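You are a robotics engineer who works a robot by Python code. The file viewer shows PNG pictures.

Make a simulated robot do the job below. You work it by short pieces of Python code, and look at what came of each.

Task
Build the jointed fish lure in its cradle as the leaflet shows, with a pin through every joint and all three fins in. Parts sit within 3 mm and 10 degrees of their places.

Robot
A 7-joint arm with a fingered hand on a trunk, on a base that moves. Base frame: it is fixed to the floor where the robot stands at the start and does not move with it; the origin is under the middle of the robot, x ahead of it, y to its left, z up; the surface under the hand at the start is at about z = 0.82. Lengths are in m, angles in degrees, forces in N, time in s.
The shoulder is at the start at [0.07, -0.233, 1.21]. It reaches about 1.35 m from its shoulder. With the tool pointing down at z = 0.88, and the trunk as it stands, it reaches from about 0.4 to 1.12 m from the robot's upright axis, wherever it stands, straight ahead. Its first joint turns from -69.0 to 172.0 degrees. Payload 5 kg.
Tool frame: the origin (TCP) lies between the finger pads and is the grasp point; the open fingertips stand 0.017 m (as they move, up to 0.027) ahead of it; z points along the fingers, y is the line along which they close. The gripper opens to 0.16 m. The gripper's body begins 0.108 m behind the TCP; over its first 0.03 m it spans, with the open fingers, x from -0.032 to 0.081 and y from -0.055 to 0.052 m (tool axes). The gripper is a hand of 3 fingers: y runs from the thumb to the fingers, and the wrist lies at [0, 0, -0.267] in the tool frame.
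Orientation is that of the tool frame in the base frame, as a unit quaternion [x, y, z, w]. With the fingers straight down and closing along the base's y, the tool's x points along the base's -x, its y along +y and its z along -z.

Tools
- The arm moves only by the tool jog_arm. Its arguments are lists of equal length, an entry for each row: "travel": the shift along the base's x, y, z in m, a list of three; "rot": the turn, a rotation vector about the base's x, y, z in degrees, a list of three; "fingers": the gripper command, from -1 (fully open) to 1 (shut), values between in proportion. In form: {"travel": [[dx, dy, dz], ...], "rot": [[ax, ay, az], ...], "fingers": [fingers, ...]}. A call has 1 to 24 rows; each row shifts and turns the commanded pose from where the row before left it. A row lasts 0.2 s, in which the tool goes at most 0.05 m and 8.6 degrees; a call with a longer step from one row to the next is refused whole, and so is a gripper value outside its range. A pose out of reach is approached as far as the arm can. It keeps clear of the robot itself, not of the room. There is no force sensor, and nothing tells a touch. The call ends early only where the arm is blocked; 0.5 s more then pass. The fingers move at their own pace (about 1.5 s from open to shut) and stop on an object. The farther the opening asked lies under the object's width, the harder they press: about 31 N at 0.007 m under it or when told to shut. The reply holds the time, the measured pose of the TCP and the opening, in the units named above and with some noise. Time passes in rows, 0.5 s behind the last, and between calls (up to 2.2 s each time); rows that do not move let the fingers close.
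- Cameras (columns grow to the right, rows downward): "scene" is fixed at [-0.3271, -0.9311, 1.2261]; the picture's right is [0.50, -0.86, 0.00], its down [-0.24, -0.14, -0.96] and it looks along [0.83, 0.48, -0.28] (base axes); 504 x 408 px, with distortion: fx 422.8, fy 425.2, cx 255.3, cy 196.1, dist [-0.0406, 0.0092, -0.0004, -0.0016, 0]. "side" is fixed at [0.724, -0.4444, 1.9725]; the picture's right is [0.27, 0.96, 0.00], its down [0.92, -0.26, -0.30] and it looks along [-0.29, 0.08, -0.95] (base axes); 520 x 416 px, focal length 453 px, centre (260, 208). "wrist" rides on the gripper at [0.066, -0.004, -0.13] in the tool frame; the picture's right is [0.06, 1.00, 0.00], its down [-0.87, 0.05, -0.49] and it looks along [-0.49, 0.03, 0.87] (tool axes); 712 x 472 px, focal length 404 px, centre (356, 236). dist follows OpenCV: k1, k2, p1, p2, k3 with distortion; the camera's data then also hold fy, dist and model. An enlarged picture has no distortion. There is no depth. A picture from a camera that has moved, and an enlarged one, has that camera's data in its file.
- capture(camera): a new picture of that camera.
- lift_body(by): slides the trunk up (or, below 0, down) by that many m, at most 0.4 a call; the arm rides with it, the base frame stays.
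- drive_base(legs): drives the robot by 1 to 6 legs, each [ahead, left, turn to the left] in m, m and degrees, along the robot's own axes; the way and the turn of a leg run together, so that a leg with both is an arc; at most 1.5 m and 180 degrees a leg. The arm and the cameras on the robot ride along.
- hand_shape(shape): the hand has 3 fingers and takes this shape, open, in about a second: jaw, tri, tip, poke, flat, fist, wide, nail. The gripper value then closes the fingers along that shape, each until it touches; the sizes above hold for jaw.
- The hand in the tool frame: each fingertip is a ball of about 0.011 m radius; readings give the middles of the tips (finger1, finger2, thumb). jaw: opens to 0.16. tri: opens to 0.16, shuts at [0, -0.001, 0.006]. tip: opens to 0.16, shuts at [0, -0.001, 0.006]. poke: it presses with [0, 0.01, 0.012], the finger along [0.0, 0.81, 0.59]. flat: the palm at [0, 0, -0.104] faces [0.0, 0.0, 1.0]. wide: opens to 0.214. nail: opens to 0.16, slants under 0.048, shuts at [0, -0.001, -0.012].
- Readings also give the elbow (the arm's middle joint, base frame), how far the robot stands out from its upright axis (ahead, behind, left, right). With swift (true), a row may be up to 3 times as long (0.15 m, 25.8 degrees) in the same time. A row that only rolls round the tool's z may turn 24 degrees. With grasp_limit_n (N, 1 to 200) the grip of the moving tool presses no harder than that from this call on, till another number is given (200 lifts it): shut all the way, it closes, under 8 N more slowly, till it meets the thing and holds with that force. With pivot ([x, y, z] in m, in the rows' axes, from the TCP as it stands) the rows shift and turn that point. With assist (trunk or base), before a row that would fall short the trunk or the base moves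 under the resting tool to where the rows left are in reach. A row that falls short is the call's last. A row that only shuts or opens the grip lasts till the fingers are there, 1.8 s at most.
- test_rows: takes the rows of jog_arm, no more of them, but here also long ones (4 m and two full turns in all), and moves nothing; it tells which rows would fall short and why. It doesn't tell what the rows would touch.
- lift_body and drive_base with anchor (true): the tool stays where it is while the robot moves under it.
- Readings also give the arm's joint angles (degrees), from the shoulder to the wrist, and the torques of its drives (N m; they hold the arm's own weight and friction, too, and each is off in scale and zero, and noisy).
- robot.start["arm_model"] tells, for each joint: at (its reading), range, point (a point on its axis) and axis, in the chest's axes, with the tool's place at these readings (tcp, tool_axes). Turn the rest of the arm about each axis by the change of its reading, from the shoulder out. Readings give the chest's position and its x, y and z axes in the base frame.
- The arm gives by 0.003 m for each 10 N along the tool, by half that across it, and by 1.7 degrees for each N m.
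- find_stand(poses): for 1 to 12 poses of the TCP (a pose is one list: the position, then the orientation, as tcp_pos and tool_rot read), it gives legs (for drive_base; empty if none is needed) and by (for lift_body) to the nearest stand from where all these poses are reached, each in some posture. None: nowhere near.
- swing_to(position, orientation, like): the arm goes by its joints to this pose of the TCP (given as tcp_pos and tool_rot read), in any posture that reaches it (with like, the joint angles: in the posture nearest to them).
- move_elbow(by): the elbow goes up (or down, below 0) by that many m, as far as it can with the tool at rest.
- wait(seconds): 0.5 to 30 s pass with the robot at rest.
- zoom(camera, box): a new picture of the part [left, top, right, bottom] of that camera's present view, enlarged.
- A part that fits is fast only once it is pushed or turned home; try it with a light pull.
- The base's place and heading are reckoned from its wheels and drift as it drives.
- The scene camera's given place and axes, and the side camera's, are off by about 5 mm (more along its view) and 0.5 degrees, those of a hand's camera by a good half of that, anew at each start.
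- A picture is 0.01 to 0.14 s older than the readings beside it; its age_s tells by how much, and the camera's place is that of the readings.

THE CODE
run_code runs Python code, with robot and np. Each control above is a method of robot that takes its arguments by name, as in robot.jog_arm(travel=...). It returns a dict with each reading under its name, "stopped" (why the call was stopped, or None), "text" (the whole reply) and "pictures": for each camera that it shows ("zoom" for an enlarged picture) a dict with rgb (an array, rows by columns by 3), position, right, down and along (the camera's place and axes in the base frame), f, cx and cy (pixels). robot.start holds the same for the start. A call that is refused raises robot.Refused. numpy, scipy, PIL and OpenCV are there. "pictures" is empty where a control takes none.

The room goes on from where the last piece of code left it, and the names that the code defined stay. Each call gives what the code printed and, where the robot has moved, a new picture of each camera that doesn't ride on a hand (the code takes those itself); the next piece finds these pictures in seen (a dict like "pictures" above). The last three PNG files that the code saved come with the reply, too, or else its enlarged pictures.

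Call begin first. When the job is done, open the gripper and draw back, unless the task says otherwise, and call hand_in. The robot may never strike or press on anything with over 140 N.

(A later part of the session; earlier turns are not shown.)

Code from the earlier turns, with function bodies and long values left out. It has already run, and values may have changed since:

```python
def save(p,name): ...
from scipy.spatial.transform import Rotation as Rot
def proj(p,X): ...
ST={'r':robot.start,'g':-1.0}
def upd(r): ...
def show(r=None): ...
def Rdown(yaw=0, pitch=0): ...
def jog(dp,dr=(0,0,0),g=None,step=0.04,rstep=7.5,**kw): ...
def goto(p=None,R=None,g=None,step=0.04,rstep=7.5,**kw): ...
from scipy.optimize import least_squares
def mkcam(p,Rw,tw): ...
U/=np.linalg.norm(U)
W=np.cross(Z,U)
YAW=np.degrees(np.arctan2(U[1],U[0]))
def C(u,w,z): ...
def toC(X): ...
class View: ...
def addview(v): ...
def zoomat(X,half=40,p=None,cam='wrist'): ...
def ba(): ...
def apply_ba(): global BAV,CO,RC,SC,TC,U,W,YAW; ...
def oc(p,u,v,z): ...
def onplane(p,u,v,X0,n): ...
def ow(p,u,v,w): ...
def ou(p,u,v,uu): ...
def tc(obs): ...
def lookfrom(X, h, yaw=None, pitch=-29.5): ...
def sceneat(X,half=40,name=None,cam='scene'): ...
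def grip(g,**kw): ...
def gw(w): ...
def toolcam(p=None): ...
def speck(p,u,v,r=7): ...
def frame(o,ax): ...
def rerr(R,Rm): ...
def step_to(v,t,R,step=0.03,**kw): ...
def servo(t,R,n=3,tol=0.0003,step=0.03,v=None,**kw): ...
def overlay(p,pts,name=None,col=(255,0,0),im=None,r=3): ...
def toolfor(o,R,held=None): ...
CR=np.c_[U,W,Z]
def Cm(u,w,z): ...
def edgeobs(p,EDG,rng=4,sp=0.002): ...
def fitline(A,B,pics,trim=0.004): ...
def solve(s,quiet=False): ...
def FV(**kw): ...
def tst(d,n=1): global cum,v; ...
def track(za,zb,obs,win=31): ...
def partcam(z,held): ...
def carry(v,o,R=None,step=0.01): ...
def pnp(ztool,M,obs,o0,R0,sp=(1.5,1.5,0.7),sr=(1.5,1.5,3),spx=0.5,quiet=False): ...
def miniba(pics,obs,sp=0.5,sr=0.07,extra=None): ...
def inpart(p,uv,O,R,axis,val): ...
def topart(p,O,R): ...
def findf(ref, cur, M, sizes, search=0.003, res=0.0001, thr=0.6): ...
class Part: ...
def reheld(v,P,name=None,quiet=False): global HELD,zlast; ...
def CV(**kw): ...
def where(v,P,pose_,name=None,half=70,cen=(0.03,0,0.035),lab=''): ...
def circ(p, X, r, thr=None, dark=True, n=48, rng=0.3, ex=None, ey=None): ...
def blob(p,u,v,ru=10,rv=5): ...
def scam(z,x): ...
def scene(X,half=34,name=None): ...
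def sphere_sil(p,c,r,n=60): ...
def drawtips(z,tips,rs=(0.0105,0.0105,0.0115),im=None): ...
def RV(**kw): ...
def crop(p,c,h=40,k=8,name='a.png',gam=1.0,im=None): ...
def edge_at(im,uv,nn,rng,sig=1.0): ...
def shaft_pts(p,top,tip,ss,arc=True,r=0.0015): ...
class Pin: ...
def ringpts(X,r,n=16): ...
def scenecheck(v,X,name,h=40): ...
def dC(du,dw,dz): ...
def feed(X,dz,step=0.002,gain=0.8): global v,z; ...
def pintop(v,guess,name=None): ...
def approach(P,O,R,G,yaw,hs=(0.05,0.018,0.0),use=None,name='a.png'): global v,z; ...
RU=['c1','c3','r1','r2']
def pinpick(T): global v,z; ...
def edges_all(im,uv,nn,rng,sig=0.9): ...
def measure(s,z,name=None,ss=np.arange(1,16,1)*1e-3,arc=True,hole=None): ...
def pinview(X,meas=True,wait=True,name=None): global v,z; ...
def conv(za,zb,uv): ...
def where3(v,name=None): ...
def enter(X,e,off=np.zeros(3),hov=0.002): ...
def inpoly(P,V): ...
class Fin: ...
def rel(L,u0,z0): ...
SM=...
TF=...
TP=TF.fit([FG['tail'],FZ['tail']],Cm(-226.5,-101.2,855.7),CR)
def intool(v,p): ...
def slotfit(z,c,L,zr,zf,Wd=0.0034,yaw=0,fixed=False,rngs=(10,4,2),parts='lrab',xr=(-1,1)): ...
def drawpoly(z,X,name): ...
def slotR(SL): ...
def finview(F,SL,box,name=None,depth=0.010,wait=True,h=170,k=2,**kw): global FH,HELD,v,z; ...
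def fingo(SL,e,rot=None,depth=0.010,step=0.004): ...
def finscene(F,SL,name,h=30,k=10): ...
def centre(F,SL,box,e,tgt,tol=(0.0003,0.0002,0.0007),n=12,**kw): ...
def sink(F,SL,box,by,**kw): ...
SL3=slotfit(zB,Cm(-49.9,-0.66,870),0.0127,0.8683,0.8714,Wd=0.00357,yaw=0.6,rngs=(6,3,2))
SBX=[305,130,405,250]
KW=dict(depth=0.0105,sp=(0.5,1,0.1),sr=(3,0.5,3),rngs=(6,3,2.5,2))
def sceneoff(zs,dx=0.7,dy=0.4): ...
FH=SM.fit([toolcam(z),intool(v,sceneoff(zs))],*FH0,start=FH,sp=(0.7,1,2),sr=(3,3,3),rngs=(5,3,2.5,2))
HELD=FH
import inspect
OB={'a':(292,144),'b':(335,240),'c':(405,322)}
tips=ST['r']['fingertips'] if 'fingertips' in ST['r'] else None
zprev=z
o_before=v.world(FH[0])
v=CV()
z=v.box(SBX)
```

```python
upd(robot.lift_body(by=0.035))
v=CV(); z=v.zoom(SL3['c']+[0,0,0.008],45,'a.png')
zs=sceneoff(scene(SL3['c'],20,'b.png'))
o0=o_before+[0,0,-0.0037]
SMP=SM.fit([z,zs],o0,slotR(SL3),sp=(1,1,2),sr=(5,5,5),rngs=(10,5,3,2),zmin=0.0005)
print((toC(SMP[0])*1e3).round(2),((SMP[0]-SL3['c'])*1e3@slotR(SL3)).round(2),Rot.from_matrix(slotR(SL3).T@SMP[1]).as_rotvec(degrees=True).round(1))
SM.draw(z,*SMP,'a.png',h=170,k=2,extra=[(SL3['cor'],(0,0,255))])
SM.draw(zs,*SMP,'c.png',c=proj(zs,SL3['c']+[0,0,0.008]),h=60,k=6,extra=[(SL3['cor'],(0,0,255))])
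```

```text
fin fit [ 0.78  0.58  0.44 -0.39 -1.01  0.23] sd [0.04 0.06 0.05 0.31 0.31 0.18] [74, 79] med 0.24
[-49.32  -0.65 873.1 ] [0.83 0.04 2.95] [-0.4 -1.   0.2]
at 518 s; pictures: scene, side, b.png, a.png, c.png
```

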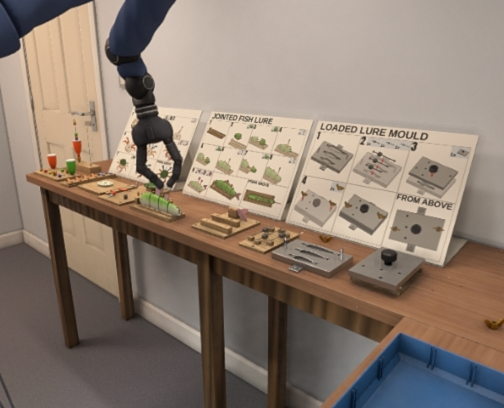

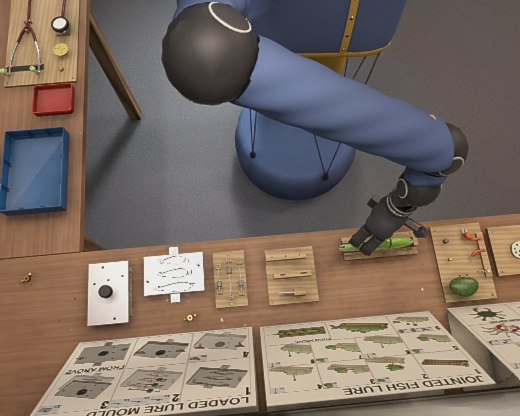

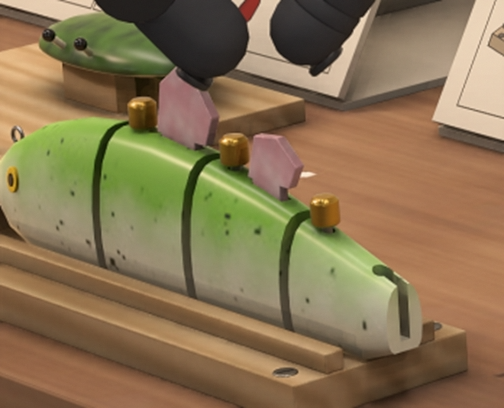

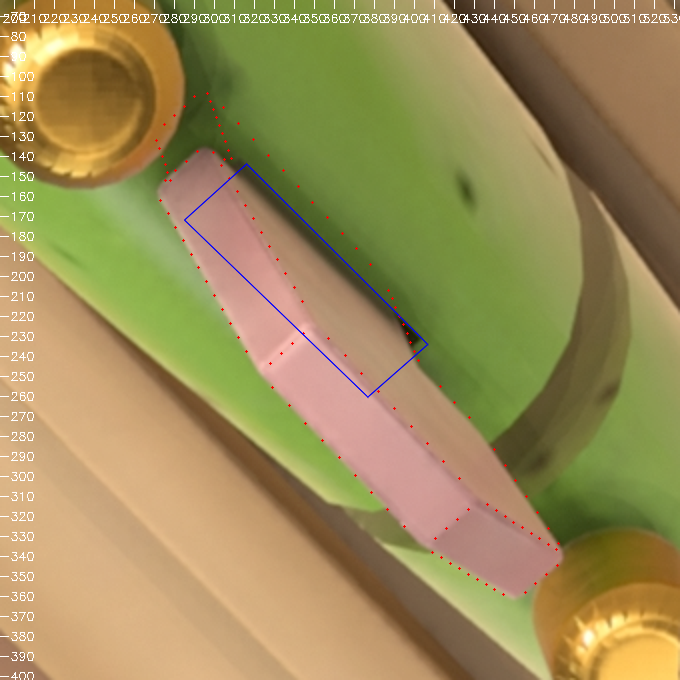

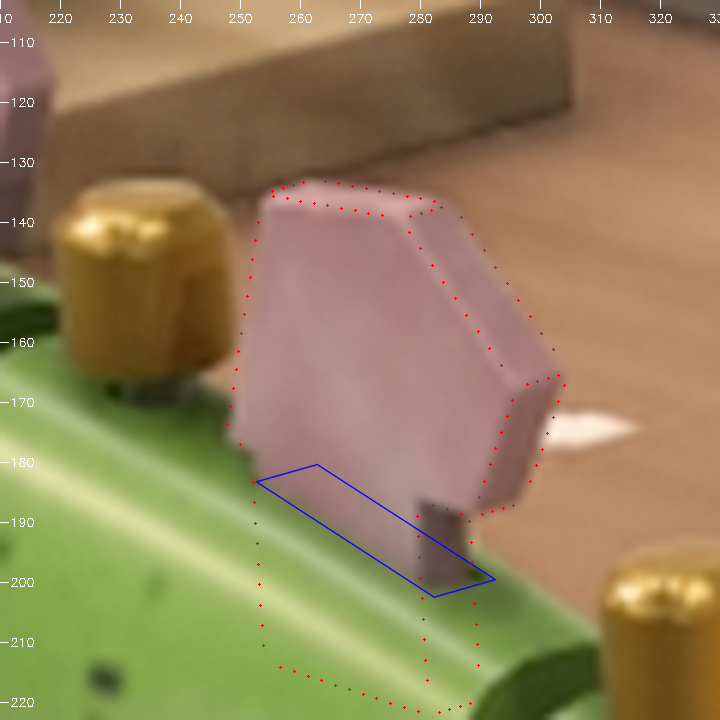

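```python
jog([0,0,0.035],step=0.02)
goto(None,Rdown(YAW,0),g=gw(0.03))
show()
print(toC(ST['r']['tcp_pos']))
goto(Cm(-150,-20,960),Rdown(YAW,0))
show()
v=RV(); save(v.p,'a.png'); print((toC(v.t)*1e3).round(1),[k for k,_ in v.obs],v.sd)
print(ST['r']['trunk travel left (down, up)'])
```

```text
t 523.1 tcp [0.5426, -0.1289, 0.9619] x [-0.1816 -0.9834 -0.0074] z [ 0.0049  0.0067 -1.    ] w 0.0313 tips [[0.0154, 0.0255, 0.0055], [-0.0147, 0.0257, 0.0063], [0.0, -0.027, 0.0047]] q [114.1, 13.0, -110.2, 108.3, -68.8, 17.4, 0.4]
[-0.0574  0.0047  0.9619]
t 524.1 tcp [0.5514, -0.2241, 0.9573] x [-0.1705 -0.9853 -0.0039] z [-0.0039  0.0046 -1.    ] w 0.0313 tips [[0.0154, 0.0255, 0.0055], [-0.0147, 0.0257, 0.0063], [0.0, -0.027, 0.0047]] q [115.0, 20.5, -113.6, 108.7, -69.1, 17.5, -8.2]
[-149.3  -20.4  958.2] ['c1', 'c3', 'r1'] [0.1063 0.0496 0.0849 0.0187 0.0426 0.0113]
[-0.629, 0.311]
at 525 s; pictures: scene, side, a.png
```

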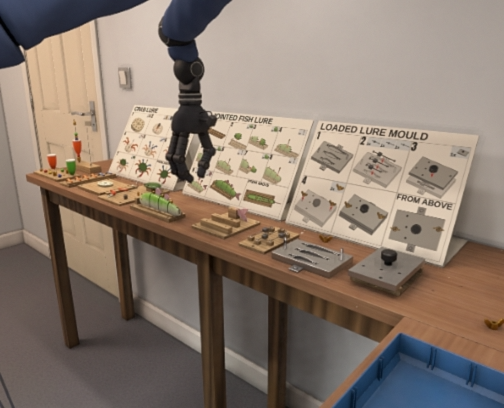

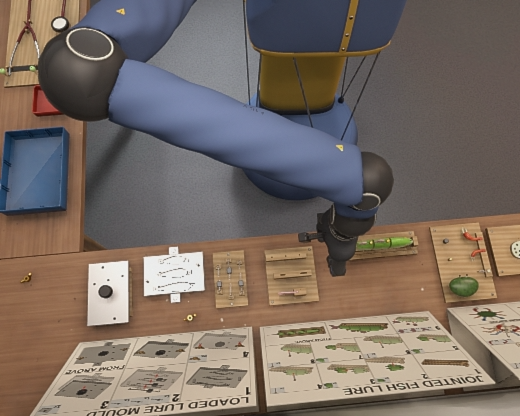

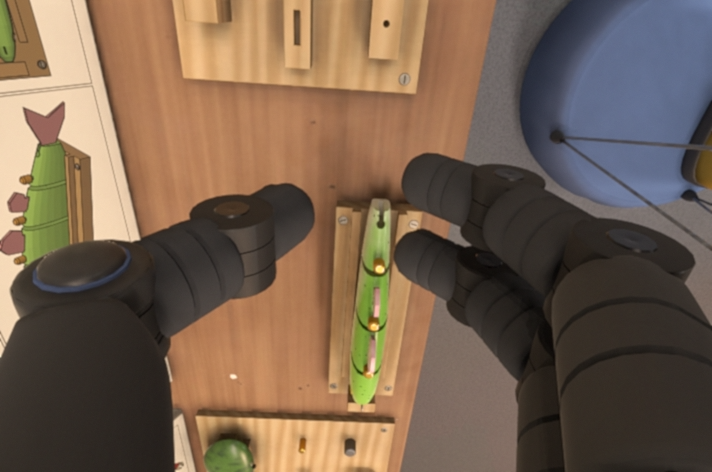

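```python
z=v.zoom(Cm(-97,-1,856),30,'a.png')
z2=v.box([0,80,150,280]); save(z2,'b.png')
r=robot.zoom(camera='scene',box=[185,160,285,215]); save(r['pictures']['zoom'],'c.png')
```

```text
at 525 s; pictures: a.png, b.png, c.png
```

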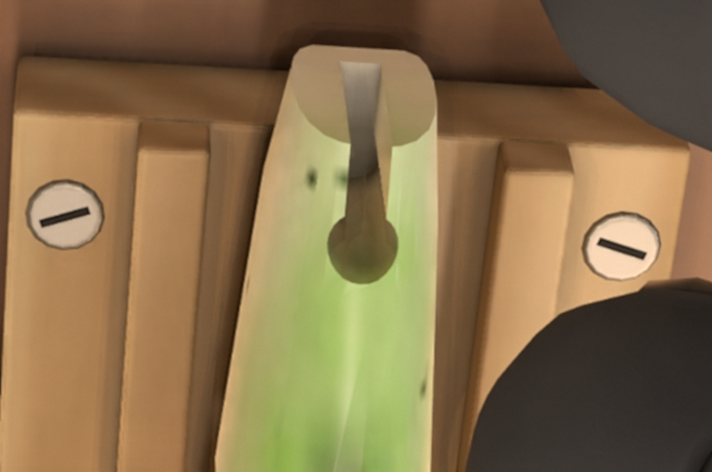

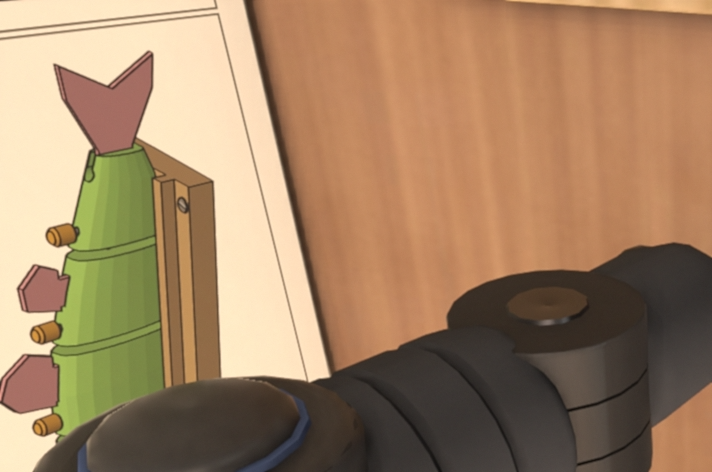

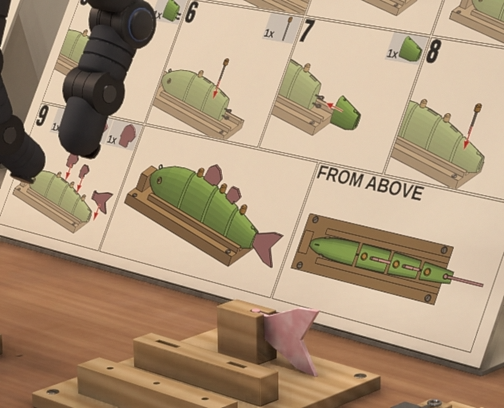

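```python
KV=[v.zoom(Cm(-99,-1,856),12)]
goto(Cm(-55,0,935),Rdown(YAW,0))
v=RV(); print((toC(v.t)*1e3).round(1),[k for k,_ in v.obs],v.sd)
KV.append(v.zoom(Cm(-99,-1,856),14,'a.png'))
goto(Cm(-130,-1,935),Rdown(YAW,0))
goto(Cm(-130,-1,890),Rdown(YAW,0),step=0.02)
v=RV(); print((toC(v.t)*1e3).round(1),[k for k,_ in v.obs],v.sd)
KV.append(v.zoom(Cm(-99,-1,856),16,'b.png'))
KS=sceneoff(scene(Cm(-99,-1,850),12,'c.png'))
```

```text
[-54.7   1.5 936.2] ['c1', 'c3'] [0.0952 0.0734 0.1529 0.0471 0.049  0.0146]
[-130.8   -1.6  891.7] ['r1'] [0.0654 0.0298 0.0818 0.0167 0.0515 0.0131]
at 528 s; pictures: scene, side, a.png, b.png, c.png
```

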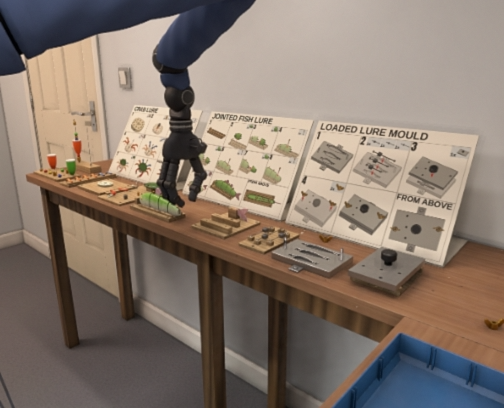

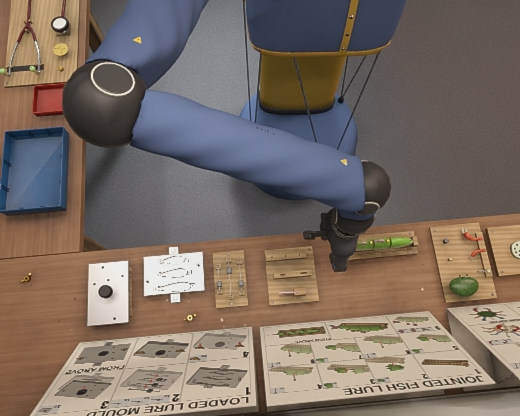

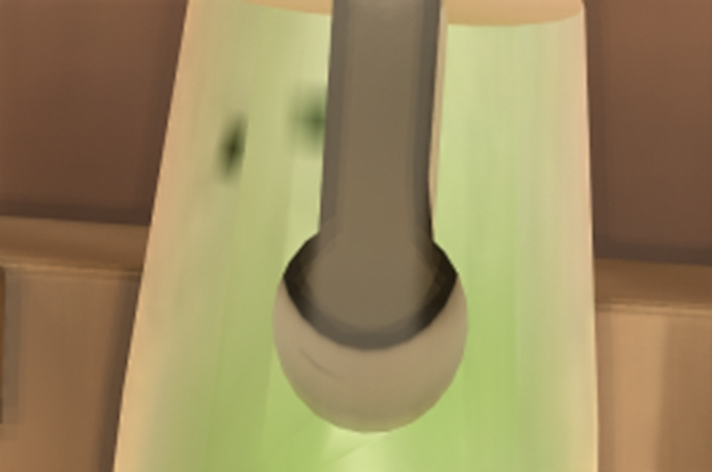

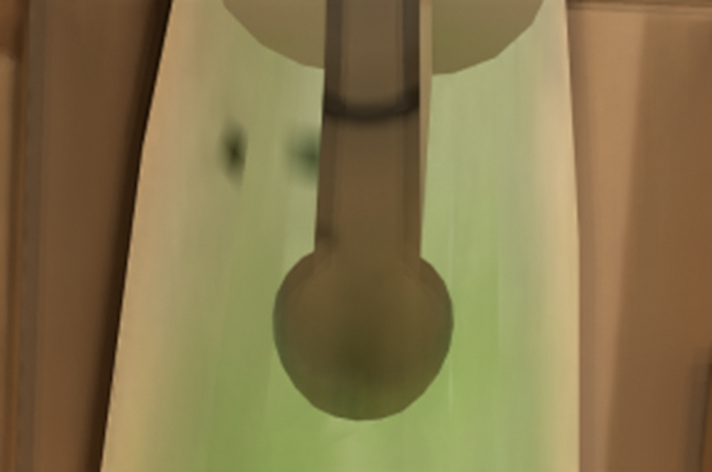

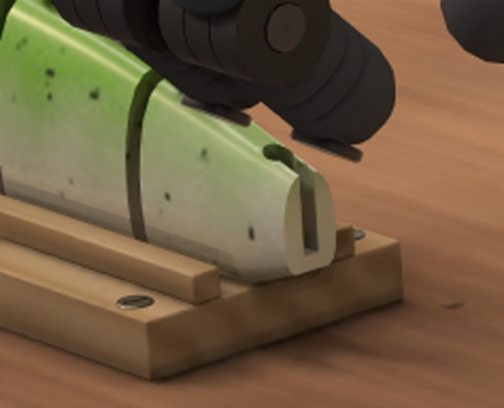

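```python
def keypts(x,sl=True):
    # x: u0,w0,z0 (mm), r, slope, curv, yaw, slit half width
    u0,w0,z0,r,s,k,yw,hs=x
    ca,sa=np.cos(np.radians(yw)),np.sin(np.radians(yw))
    P=[];N=[]
    def f(a,b): return Cm(u0+ca*a-sa*b,w0+sa*a+ca*b,z0+s*a-k*b*b)
    def n(a,b): return U*(ca*a-sa*b)+W*(sa*a+ca*b)
    for t in np.radians(np.linspace(-135,135,37)):
        P.append(f(r*np.cos(t),r*np.sin(t)));N.append(n(np.cos(t),np.sin(t)))
    if sl:
        for a in np.linspace(-7.3,-3,10):
            for sg in(-1,1): P.append(f(a,sg*hs));N.append(n(0,sg))
    return np.array(P),np.array(N)
def keyfit(pics,x0,wts,rngs=(20,8,4,3),sl=True,quiet=False):
    x=np.array(x0,float);x0=x.copy()
    for rng in rngs:
        P,N=keypts(x,sl);D=[]
        for p in pics:
            im=p['rgb'].astype('float32');uv=proj(p,P);nn=proj(p,P+N*1e-4)-uv;sc=np.linalg.norm(nn,axis=1).mean()*10;nn/=np.linalg.norm(nn,axis=1)[:,None]
            I=[];T=[];rg=max(2,int(rng*sc/30+0.5))
            for i in range(len(P)):
                if not(rg+5<uv[i,0]<im.shape[1]-rg-5 and rg+5<uv[i,1]<im.shape[0]-rg-5): continue
                E=edges_all(im,uv[i],nn[i],rg)
                E=[e for e in E for q in [im[int(uv[i,1]+(e[0]+4)*nn[i,1]),int(uv[i,0]+(e[0]+4)*nn[i,0])]] if q[1]>q[0]*1.0 and q[1]>q[2]*1.15]
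                if E:
                    gm=max(e[1] for e in E); e=max([e for e in E if e[1]>0.5*gm],key=lambda e:e[0]); I.append(i);T.append(uv[i]+e[0]*nn[i])
            D.append((p,I,np.array(T).reshape(-1,2),nn[I],sc))
        def f(x):
            P,_=keypts(x,sl)
            return np.concatenate([((proj(p,P[I])-T)*n).sum(1)/sc/0.05 for p,I,T,n,sc in D if I]+[(x-x0)/np.array(wts)])
        r=least_squares(f,x,loss='cauchy',f_scale=1.0);x=r.x
    if not quiet: print('key',x.round(2),[len(d[1]) for d in D],np.median(np.abs(r.fun)).round(2))
    return x
K0=[-96.8,-1,856.5,2.9,0.37,0.1,0,1.7]
for p in KV: keyfit([p],K0,[2,2,0.01,0.3,0.01,0.01,3,0.3],rngs=(30,12,5,3))
KX=keyfit(KV,K0,[2,2,2,0.3,0.1,0.05,3,0.3],rngs=(30,12,5,3))
overlay(KV[1],keypts(KX)[0],'a.png',r=1);overlay(KV[2],keypts(KX)[0],'b.png',r=1)
im=overlay(KS,keypts(KX)[0],'c.png',r=0)
```

```text
key [-96.5   -0.83 856.5    2.87   0.37   0.04  -0.8    1.7 ] [56] 0.28
key [-96.67  -0.9  856.5    2.88   0.37   0.1   -0.37   1.71] [55] 0.19
key [-96.4   -0.89 856.5    2.87   0.37   0.04  -0.44   1.7 ] [54] 0.2
key [-96.76  -0.9  857.22   2.88   0.29   0.07  -0.29   1.7 ] [56, 55, 55] 0.24
at 528 s; pictures: a.png, b.png, c.png
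```

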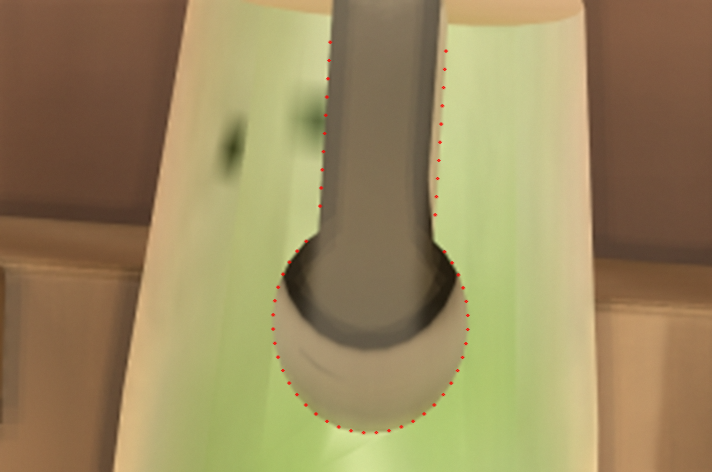

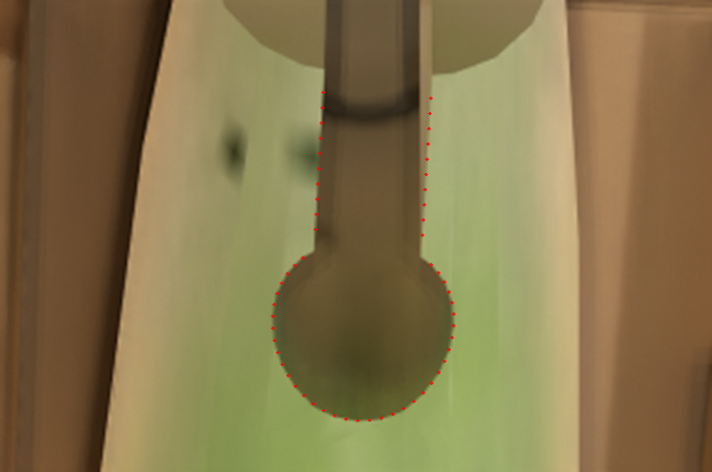

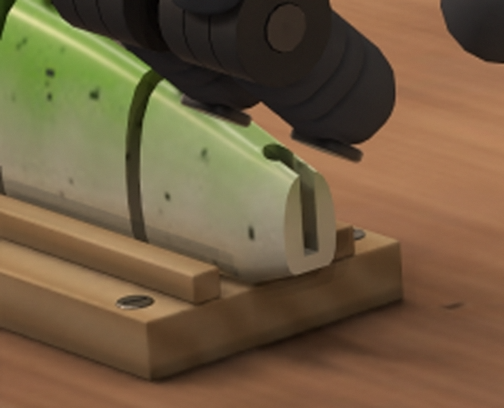

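```python
print({k:(x if np.size(x)<30 else np.shape(x)) for k,x in TF.__dict__.items()})
print(toC(TP[0])*1e3,Rot.from_matrix(CR.T@TP[1]).as_rotvec(degrees=True))
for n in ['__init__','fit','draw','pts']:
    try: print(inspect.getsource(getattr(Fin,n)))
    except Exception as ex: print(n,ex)
print([a for a in dir(Fin) if not a.startswith('__')])
RG=Rot.from_rotvec(W*np.radians(17))*Rot.from_rotvec(U*np.radians(4))*Rdown(YAW,0)
print((CR.T@RG.as_matrix()).round(3))
goto(Cm(-130,-1,930),Rdown(YAW,0),step=0.02)
goto(Cm(-250,-101,925),RG)
v=RV(); print((toC(v.t)*1e3).round(1),[k for k,_ in v.obs],v.sd); show()
z=v.zoom(Cm(-245,-101,855),60,'a.png'); save(v.p,'b.png')
zs=scene(Cm(-250,-101,850),22,'c.png')
```

```text
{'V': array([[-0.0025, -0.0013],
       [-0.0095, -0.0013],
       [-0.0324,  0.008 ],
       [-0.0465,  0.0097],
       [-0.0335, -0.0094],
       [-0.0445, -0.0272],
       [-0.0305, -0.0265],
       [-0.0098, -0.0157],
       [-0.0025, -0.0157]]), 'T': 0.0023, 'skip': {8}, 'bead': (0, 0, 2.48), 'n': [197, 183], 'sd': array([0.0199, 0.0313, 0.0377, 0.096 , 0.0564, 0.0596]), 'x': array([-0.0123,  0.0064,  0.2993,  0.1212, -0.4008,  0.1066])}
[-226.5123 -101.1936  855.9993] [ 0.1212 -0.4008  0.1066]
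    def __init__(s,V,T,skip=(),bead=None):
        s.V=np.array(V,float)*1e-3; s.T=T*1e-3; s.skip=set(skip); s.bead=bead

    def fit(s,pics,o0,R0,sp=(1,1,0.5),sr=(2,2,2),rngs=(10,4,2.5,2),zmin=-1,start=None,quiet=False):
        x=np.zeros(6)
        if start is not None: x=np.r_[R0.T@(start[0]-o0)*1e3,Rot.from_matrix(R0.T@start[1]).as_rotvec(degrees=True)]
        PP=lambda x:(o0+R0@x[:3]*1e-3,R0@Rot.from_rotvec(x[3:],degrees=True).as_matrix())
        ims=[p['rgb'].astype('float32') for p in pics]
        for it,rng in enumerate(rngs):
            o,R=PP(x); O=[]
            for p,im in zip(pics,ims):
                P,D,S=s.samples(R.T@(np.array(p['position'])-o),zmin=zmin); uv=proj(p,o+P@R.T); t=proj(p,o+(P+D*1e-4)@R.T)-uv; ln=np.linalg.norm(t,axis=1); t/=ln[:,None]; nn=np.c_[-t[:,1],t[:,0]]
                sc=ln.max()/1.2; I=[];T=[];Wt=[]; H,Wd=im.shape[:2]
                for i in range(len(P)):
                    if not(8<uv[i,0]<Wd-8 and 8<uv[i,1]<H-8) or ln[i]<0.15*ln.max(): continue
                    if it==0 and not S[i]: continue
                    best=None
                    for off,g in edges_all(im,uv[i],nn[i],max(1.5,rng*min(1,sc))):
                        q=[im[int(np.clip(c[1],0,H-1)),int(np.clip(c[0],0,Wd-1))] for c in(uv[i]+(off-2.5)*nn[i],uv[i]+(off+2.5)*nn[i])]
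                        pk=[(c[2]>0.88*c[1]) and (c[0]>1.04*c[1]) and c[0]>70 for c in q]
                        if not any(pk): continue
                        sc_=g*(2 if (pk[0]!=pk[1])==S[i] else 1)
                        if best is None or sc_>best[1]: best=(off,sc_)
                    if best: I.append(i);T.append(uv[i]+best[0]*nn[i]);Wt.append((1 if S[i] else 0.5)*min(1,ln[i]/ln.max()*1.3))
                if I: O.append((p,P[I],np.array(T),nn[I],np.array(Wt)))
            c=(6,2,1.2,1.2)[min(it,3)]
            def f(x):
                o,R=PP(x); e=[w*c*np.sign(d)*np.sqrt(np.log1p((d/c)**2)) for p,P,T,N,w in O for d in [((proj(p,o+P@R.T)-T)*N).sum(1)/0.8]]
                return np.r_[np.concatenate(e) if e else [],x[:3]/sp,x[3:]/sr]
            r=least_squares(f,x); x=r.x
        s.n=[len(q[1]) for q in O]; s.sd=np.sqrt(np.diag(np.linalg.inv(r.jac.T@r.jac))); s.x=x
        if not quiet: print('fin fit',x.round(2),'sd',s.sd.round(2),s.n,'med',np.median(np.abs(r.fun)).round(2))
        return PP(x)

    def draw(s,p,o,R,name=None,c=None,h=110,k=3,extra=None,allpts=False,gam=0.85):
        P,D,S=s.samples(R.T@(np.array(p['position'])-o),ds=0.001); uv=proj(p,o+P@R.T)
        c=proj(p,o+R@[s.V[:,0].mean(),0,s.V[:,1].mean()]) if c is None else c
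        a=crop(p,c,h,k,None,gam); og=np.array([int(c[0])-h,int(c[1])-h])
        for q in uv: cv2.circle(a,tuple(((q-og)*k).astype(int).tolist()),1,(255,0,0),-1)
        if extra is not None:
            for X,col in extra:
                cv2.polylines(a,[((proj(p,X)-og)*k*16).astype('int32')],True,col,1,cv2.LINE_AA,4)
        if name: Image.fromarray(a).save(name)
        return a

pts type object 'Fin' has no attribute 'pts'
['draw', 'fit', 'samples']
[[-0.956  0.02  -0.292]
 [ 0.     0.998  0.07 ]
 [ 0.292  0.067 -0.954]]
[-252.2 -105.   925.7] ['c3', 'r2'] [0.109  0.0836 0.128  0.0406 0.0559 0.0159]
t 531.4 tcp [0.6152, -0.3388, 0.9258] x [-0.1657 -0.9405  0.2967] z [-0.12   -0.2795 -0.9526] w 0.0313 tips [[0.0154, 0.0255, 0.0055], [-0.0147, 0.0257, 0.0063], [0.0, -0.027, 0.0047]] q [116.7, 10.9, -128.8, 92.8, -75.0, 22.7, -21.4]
at 531 s; pictures: scene, side, a.png, b.png, c.png
```

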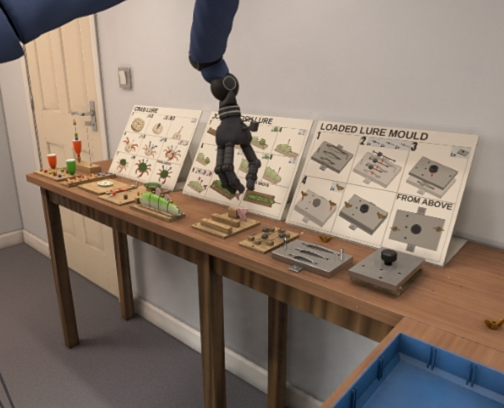

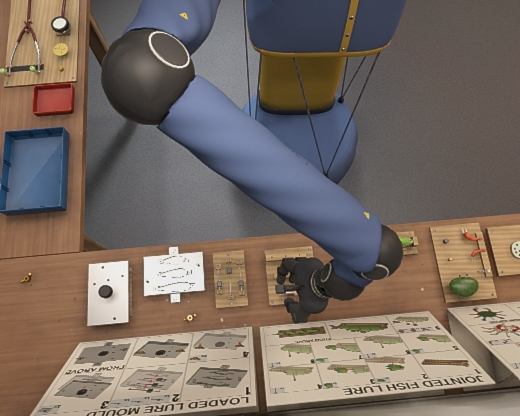

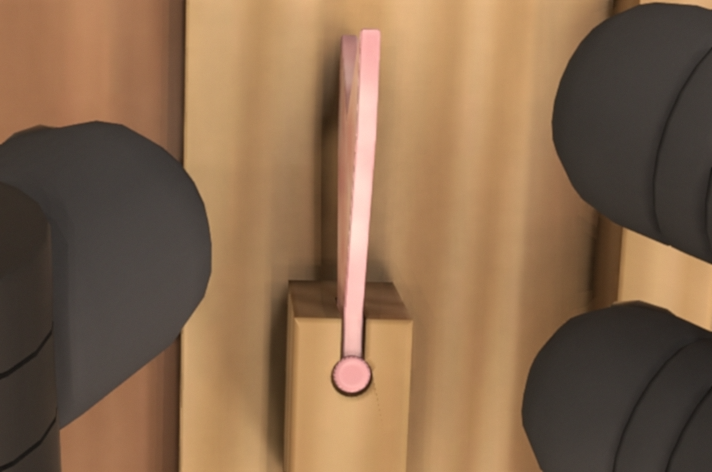

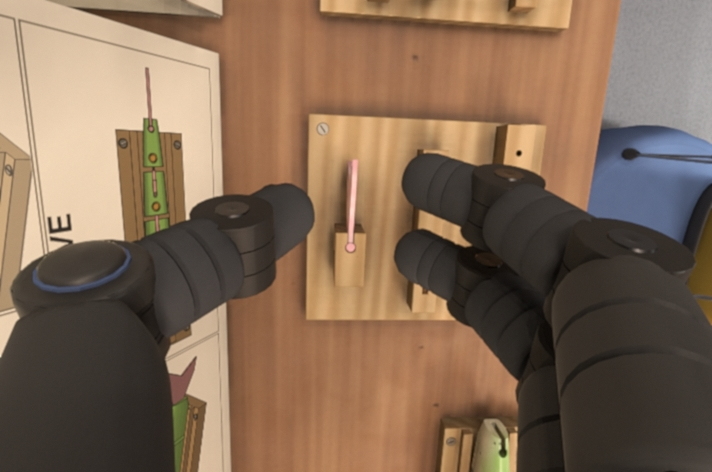

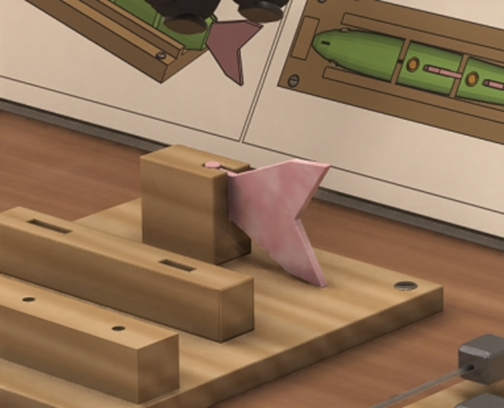

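```python
RGm=RG.as_matrix()
front=Cm(-246,-101.2,854.5)
# tool point on fin plane under the front finger: x=-15,y=+0.3,z=6
TG=front-RGm@np.array([-0.015,0.0003,0.006])
print((toC(TG)*1e3).round(2))
v=servo(TG+[0,0,0.022],RG,n=2,tol=0.0005,v=v,use=RU)
z=v.zoom(TP[0],12,'a.png'); ZT1=v.zoom(Cm(-248,-101,855),55,'b.png'); show()
for tp in ST['r']['fingertips']: print((toC(v.world(np.array(tp)))*1e3).round(1))
```

```text
[-258.6  -101.92  864.59]
err uwz [ 0.01  1.87 -0.26] rot [ 0.3  -0.04 -0.26] ['r2']
err uwz [0.03 0.88 0.24] rot [-0.25  0.19  0.25] ['r2']
t 534.3 tcp [0.6108, -0.3454, 0.8872] x [-0.1649 -0.9401  0.2984] z [-0.1242 -0.2803 -0.9518] w 0.0313 tips [[0.0154, 0.0255, 0.0055], [-0.0147, 0.0257, 0.0063], [0.0, -0.027, 0.0047]] q [114.2, 11.1, -130.1, 93.2, -72.8, 20.4, -20.3]
[-274.5  -75.3  887.9]
[-246.   -74.9  878.2]
[-260.4 -127.6  880.5]
at 534 s; pictures: scene, side, a.png, b.png
```

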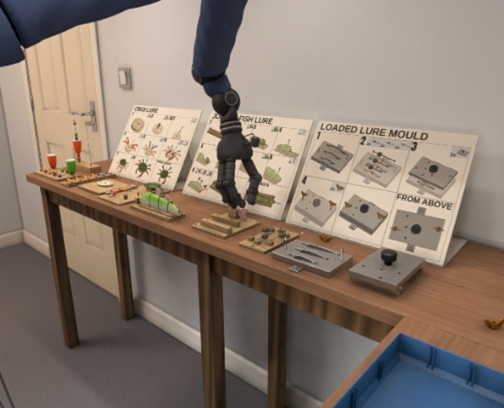

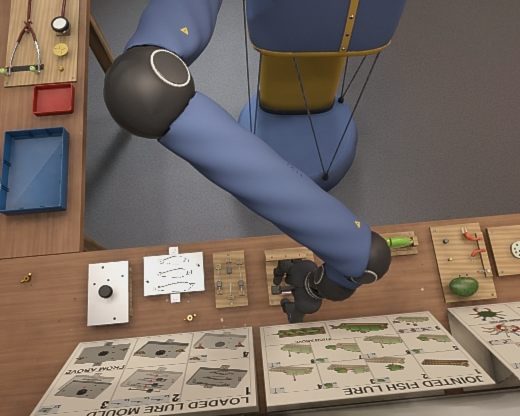

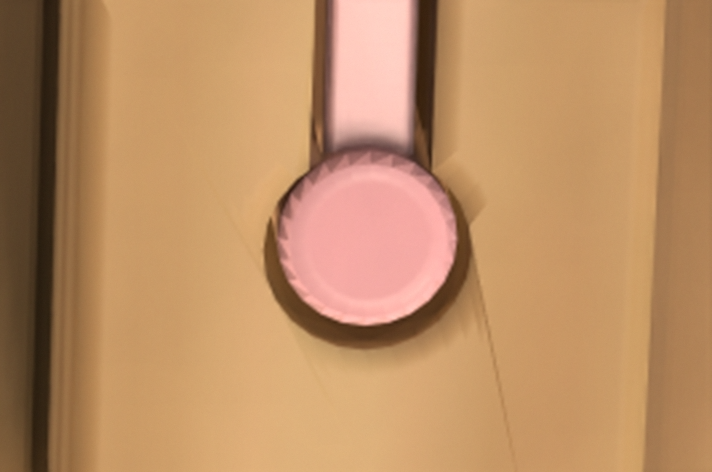

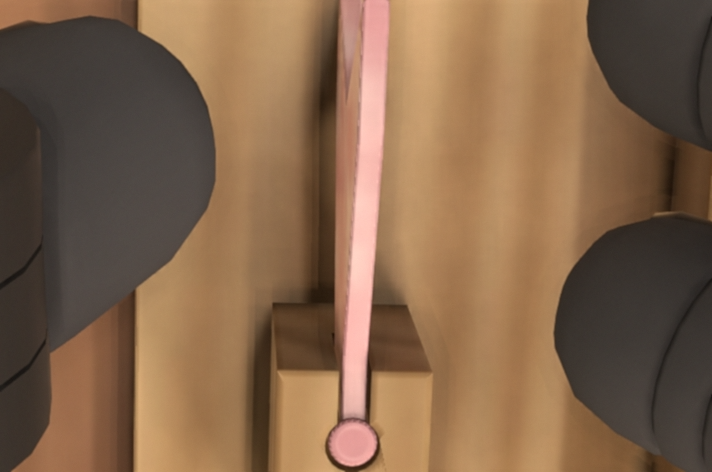

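```python
grip(gw(0.014),grasp_limit_n=6)
v=RV()
v=servo(TG,RG,n=3,tol=0.0004,v=v,step=0.008,use=RU)
show()
TB=[305,135,405,275]
z=v.box(TB)
TP2=TF.fit([z],*TP,sp=(0.5,1,0.1),sr=(1,0.3,2),rngs=(8,4,2.5,2))
print('fin in tool',(v.tool(TP2[0])*1e3).round(2),(v.tool(TP2[0]+TP2[1]@[-0.034,0,0.004])*1e3).round(2))
TF.draw(z,*TP2,'a.png',h=230,k=2)
zs=scene(Cm(-250,-101,850),22,'c.png')
for tp in ST['r']['fingertips']: print((toC(v.world(np.array(tp)))*1e3).round(1))
```

```text
err uwz [ 0.91 -1.22  0.24] rot [ 0.04 -0.2   0.24] ['r2']
err uwz [ 0.93 -0.14 -0.16] rot [ 0.08 -0.17 -0.26] ['r2']
err uwz [-0.85 -0.24  0.34] rot [-0.07  0.32 -0.26] ['r2']
t 539.9 tcp [0.6122, -0.3473, 0.8644] x [-0.1705 -0.9403  0.2947] z [-0.126  -0.2758 -0.9529] w 0.0144 tips [[0.015, 0.017, 0.0077], [-0.015, 0.0177, 0.0062], [0.0, -0.0182, 0.0053]] q [112.5, 11.0, -130.4, 92.4, -72.3, 19.4, -19.9]
fin fit [-0.02  0.12  0.    0.87  0.28 -0.23] sd [0.04 0.04 0.1  0.19 0.11 0.09] [101] med 0.15
fin in tool [-34.09   1.26  -1.06] [-0.43  0.7   5.17]
[-275.6  -84.6  863.2]
[-246.5  -84.1  855.9]
[-261.5 -119.9  858.6]
at 540 s; pictures: scene, side, a.png, c.png
```

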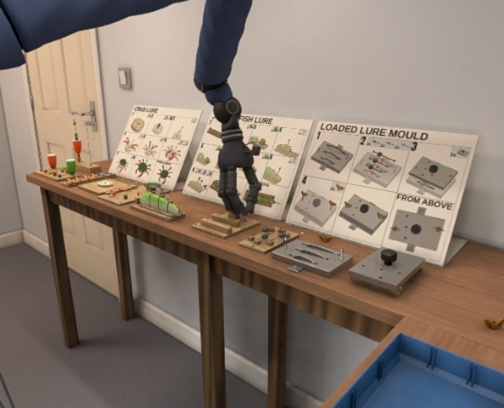

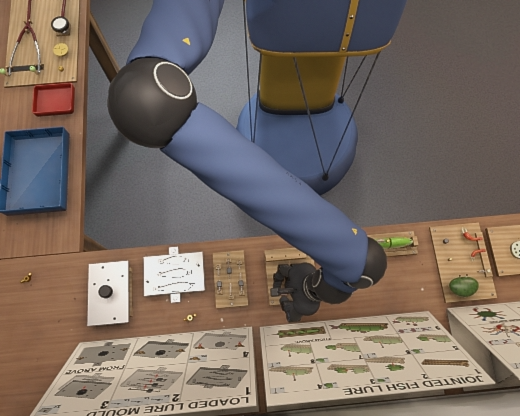

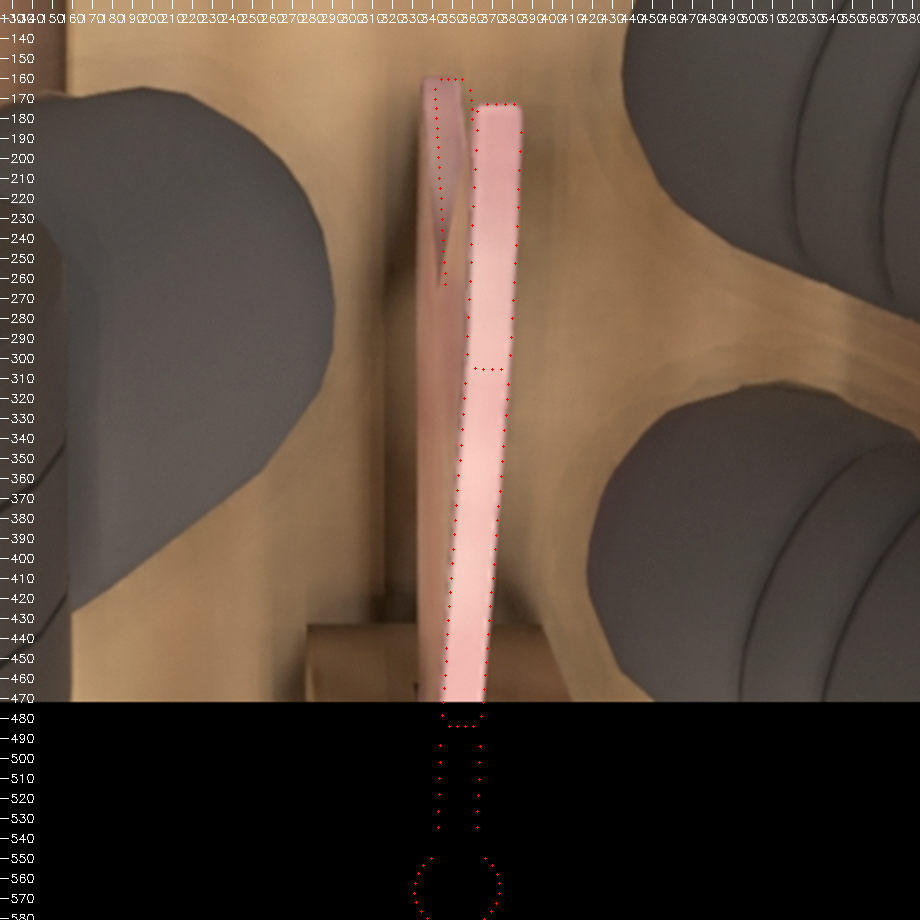

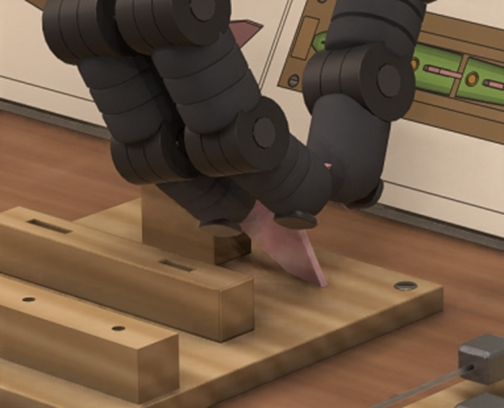

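```python
TB=[270,160,442,274]
for i in range(4):
    d=TG+W*0.0001-v.t
    if abs(d@U)<0.0005 and abs(d@W)<0.0004 and abs(d[2])<0.0006: break
    jog(d*0.6,step=0.002); v=RV(); print(((toC(v.t)-toC(TG))*1e3).round(2),(-rerr(RG,v.R)@CR).round(2))
z0=v.box(TB,'a.png')
TP2=TF.fit([z0],*TP,sp=(0.5,1,0.1),sr=(1,0.3,2),rngs=(8,4,2.5,2))
print('fin in tool',(v.tool(TP2[0])*1e3).round(2),(v.tool(TP2[0]+TP2[1]@[-0.034,0,0.004])*1e3).round(2))
TF.draw(z0,*TP2,'a.png',h=230,k=2)
```

```text
[-0.92  0.86 -0.1 ] [ 0.31  0.11 -0.25]
[-0.47 -0.2   0.48] [ 0.28  0.13 -0.26]
fin fit [-0.05  0.19  0.   -0.22  0.34  0.08] sd [0.03 0.03 0.1  0.08 0.08 0.06] [120] med 0.22
fin in tool [-33.74   1.28  -0.81] [-0.08  0.6   5.38]
at 542 s; pictures: scene, side, a.png
```

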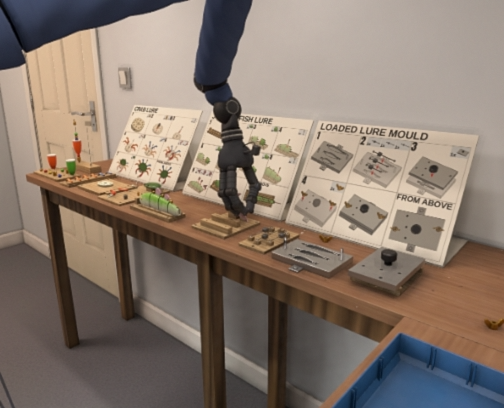

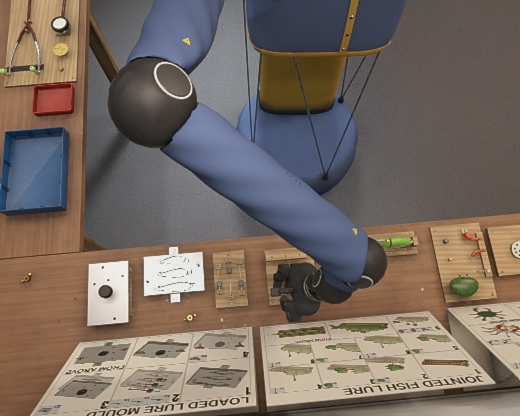

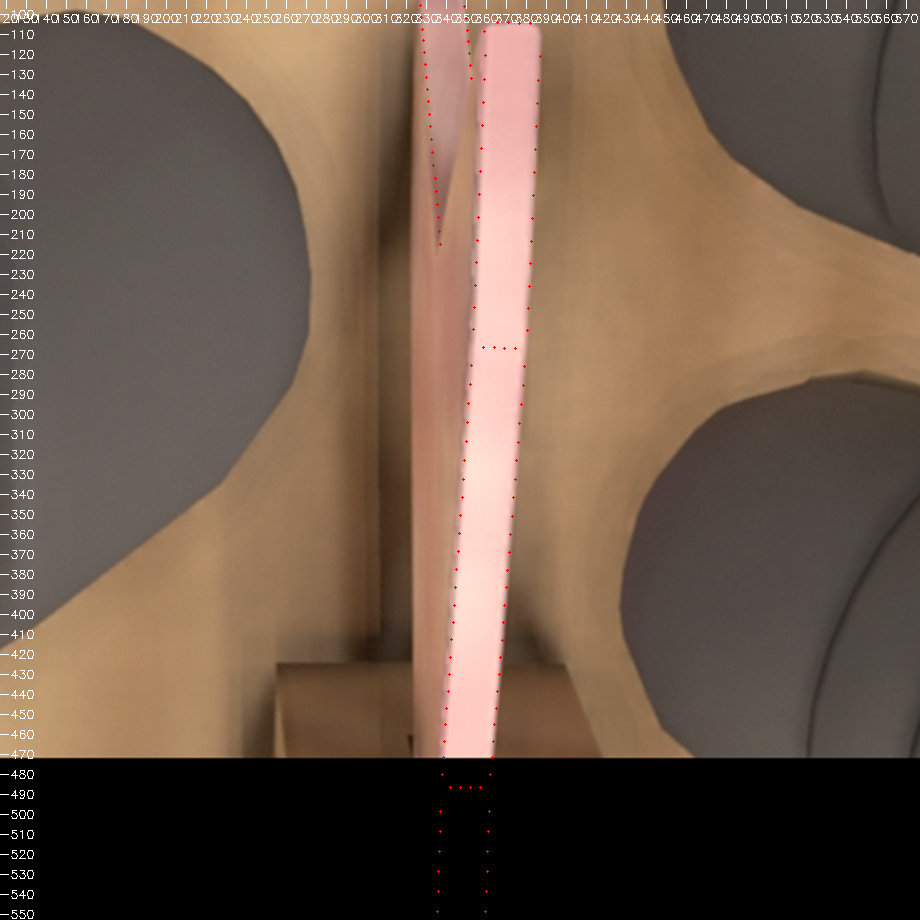

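```python
pp=proj(v.p,np.array([TP2[0],TP2[0]+TP2[1]@[-0.0465,0,0.0097],TP2[0]+[0,0,-0.0157]])); print(pp)
TB=[240,168,470,320]
BB=[int(pp[0,0]-59),int(pp[0,1]-52),int(pp[0,0]+59),int(pp[0,1]+26)]
z0=v.box(TB); zb0=v.box(BB)
H0=(v.tool(TP2[0]),v.R.T@TP2[1])
grip(1.0,grasp_limit_n=6)
upd(robot.wait(seconds=0.8)); show()
v=RV(); z=v.box(TB,'b.png'); zb=v.box(BB,'c.png')
FH0=H0
FH=TF.fit([toolcam(z),toolcam(zb)],*FH0,sp=(0.5,1.5,0.15),sr=(3,0.4,3),rngs=(12,5,2.5,2))
o=v.world(FH[0]);R=v.R@FH[1]; print((toC(o)*1e3).round(2),Rot.from_matrix(CR.T@R).as_rotvec(degrees=True).round(2))
TF.draw(z,o,R,'b.png',c=(356,236),h=236,k=2)
```

```text
[[354.0923 301.6623]
 [360.3444 185.1976]
 [351.0235 287.8898]]
t 543.7 tcp [0.6119, -0.3456, 0.8662] x [-0.1717 -0.9401  0.2945] z [-0.1261 -0.2755 -0.953 ] w 0.0 tips [[0.0152, 0.0088, 0.0064], [-0.0159, 0.0102, 0.006], [0.0001, -0.0114, 0.0057]] q [112.5, 11.0, -130.3, 92.4, -72.3, 19.4, -19.8]
fin fit [ 0.04 -0.46 -0.04  4.26  0.63 -0.2 ] sd [0.06 0.02 0.14 0.22 0.3  0.07] [129, 60] med 0.27
[-226.49 -101.47  855.97] [ 4.16  0.58 -0.02]
at 544 s; pictures: scene, side, c.png, b.png
```

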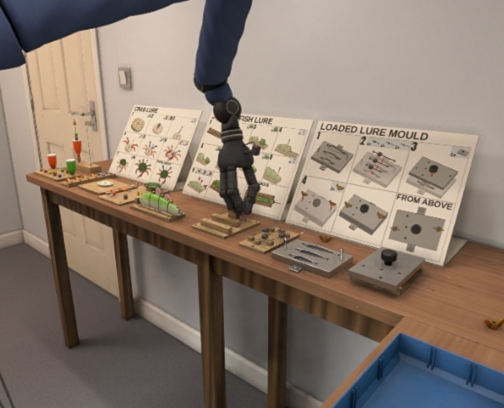

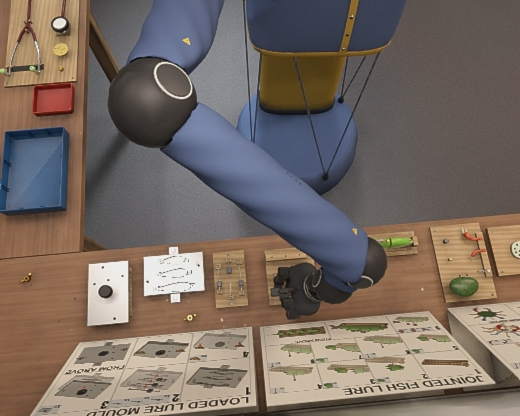

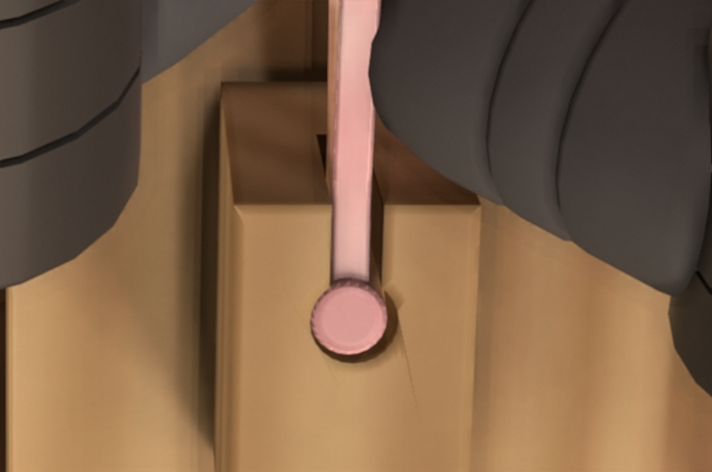

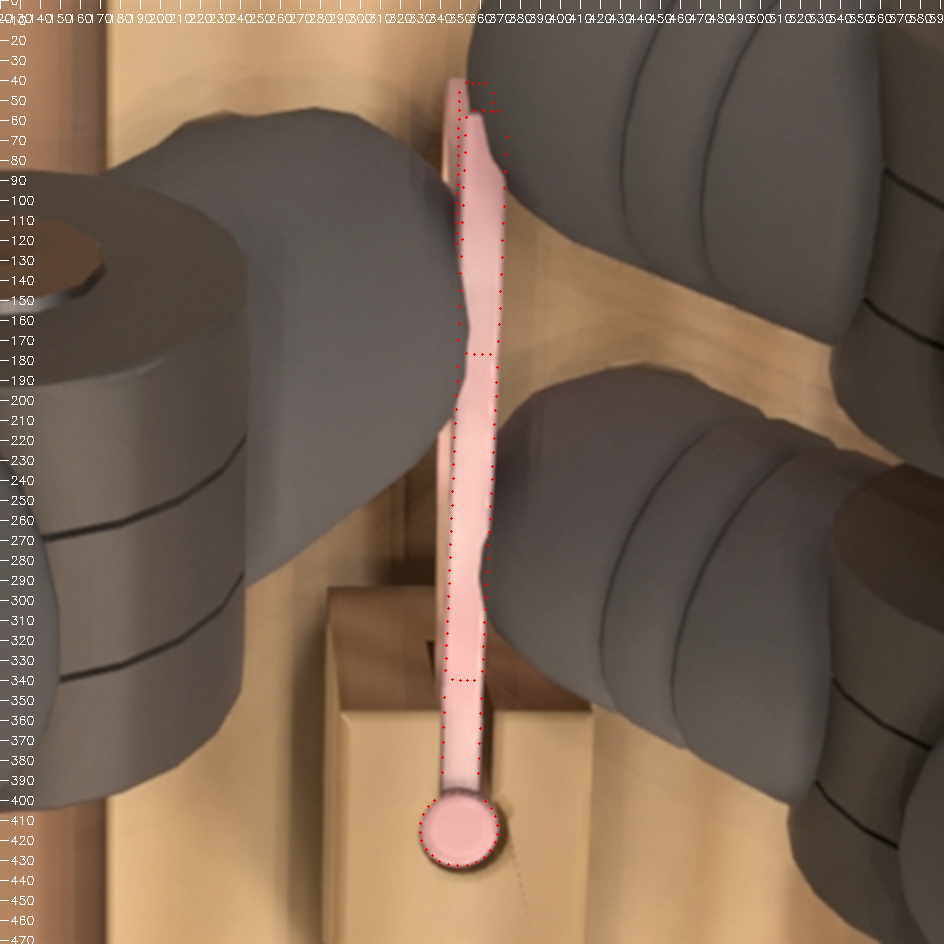

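```python
piv=v.world(np.array([0,0,0.006]))
dR=Rot.from_rotvec(U*np.radians(-2.0))
t1=piv+dR.apply(v.t-piv)+W*0.0002
jog(t1-v.t+[0,0,0.001],U*-2.0,step=0.002)
upd(robot.lift_body(by=0.005))
def tview(name=None,**kw):
    global v,z,zb,FH,HELD
    v=RV(); z=v.box(TB); zb=v.box(BB)
    a=dict(sp=(0.5,1.5,0.15),sr=(3,0.4,3),rngs=(8,4,2.5,2),start=FH,quiet=True); a.update(kw)
    FH=TF.fit([toolcam(z),toolcam(zb)],*FH0,**a); HELD=FH
    o=v.world(FH[0]);R=v.R@FH[1]; print('bead top',(toC(o)*1e3).round(2),'rot',Rot.from_matrix(CR.T@R).as_rotvec(degrees=True).round(2),'in hand',TF.x.round(2),TF.n,[k for k,_ in v.obs],v.sd[:3].round(2))
    if name: TF.draw(z,o,R,name,c=(356,236),h=236,k=2)
    return o,R
o,R=tview('b.png'); save(zb,'a.png'); zs=scene(Cm(-250,-101,850),22,'c.png')
```

```text
bead top [-226.09 -101.3   861.87] rot [ 1.84  0.31 -0.89] in hand [-0.36 -1.02 -0.08  4.02  0.23 -1.05] [120, 57] ['r2'] [0.06 0.06 0.11]
at 546 s; pictures: scene, side, b.png, a.png, c.png
```

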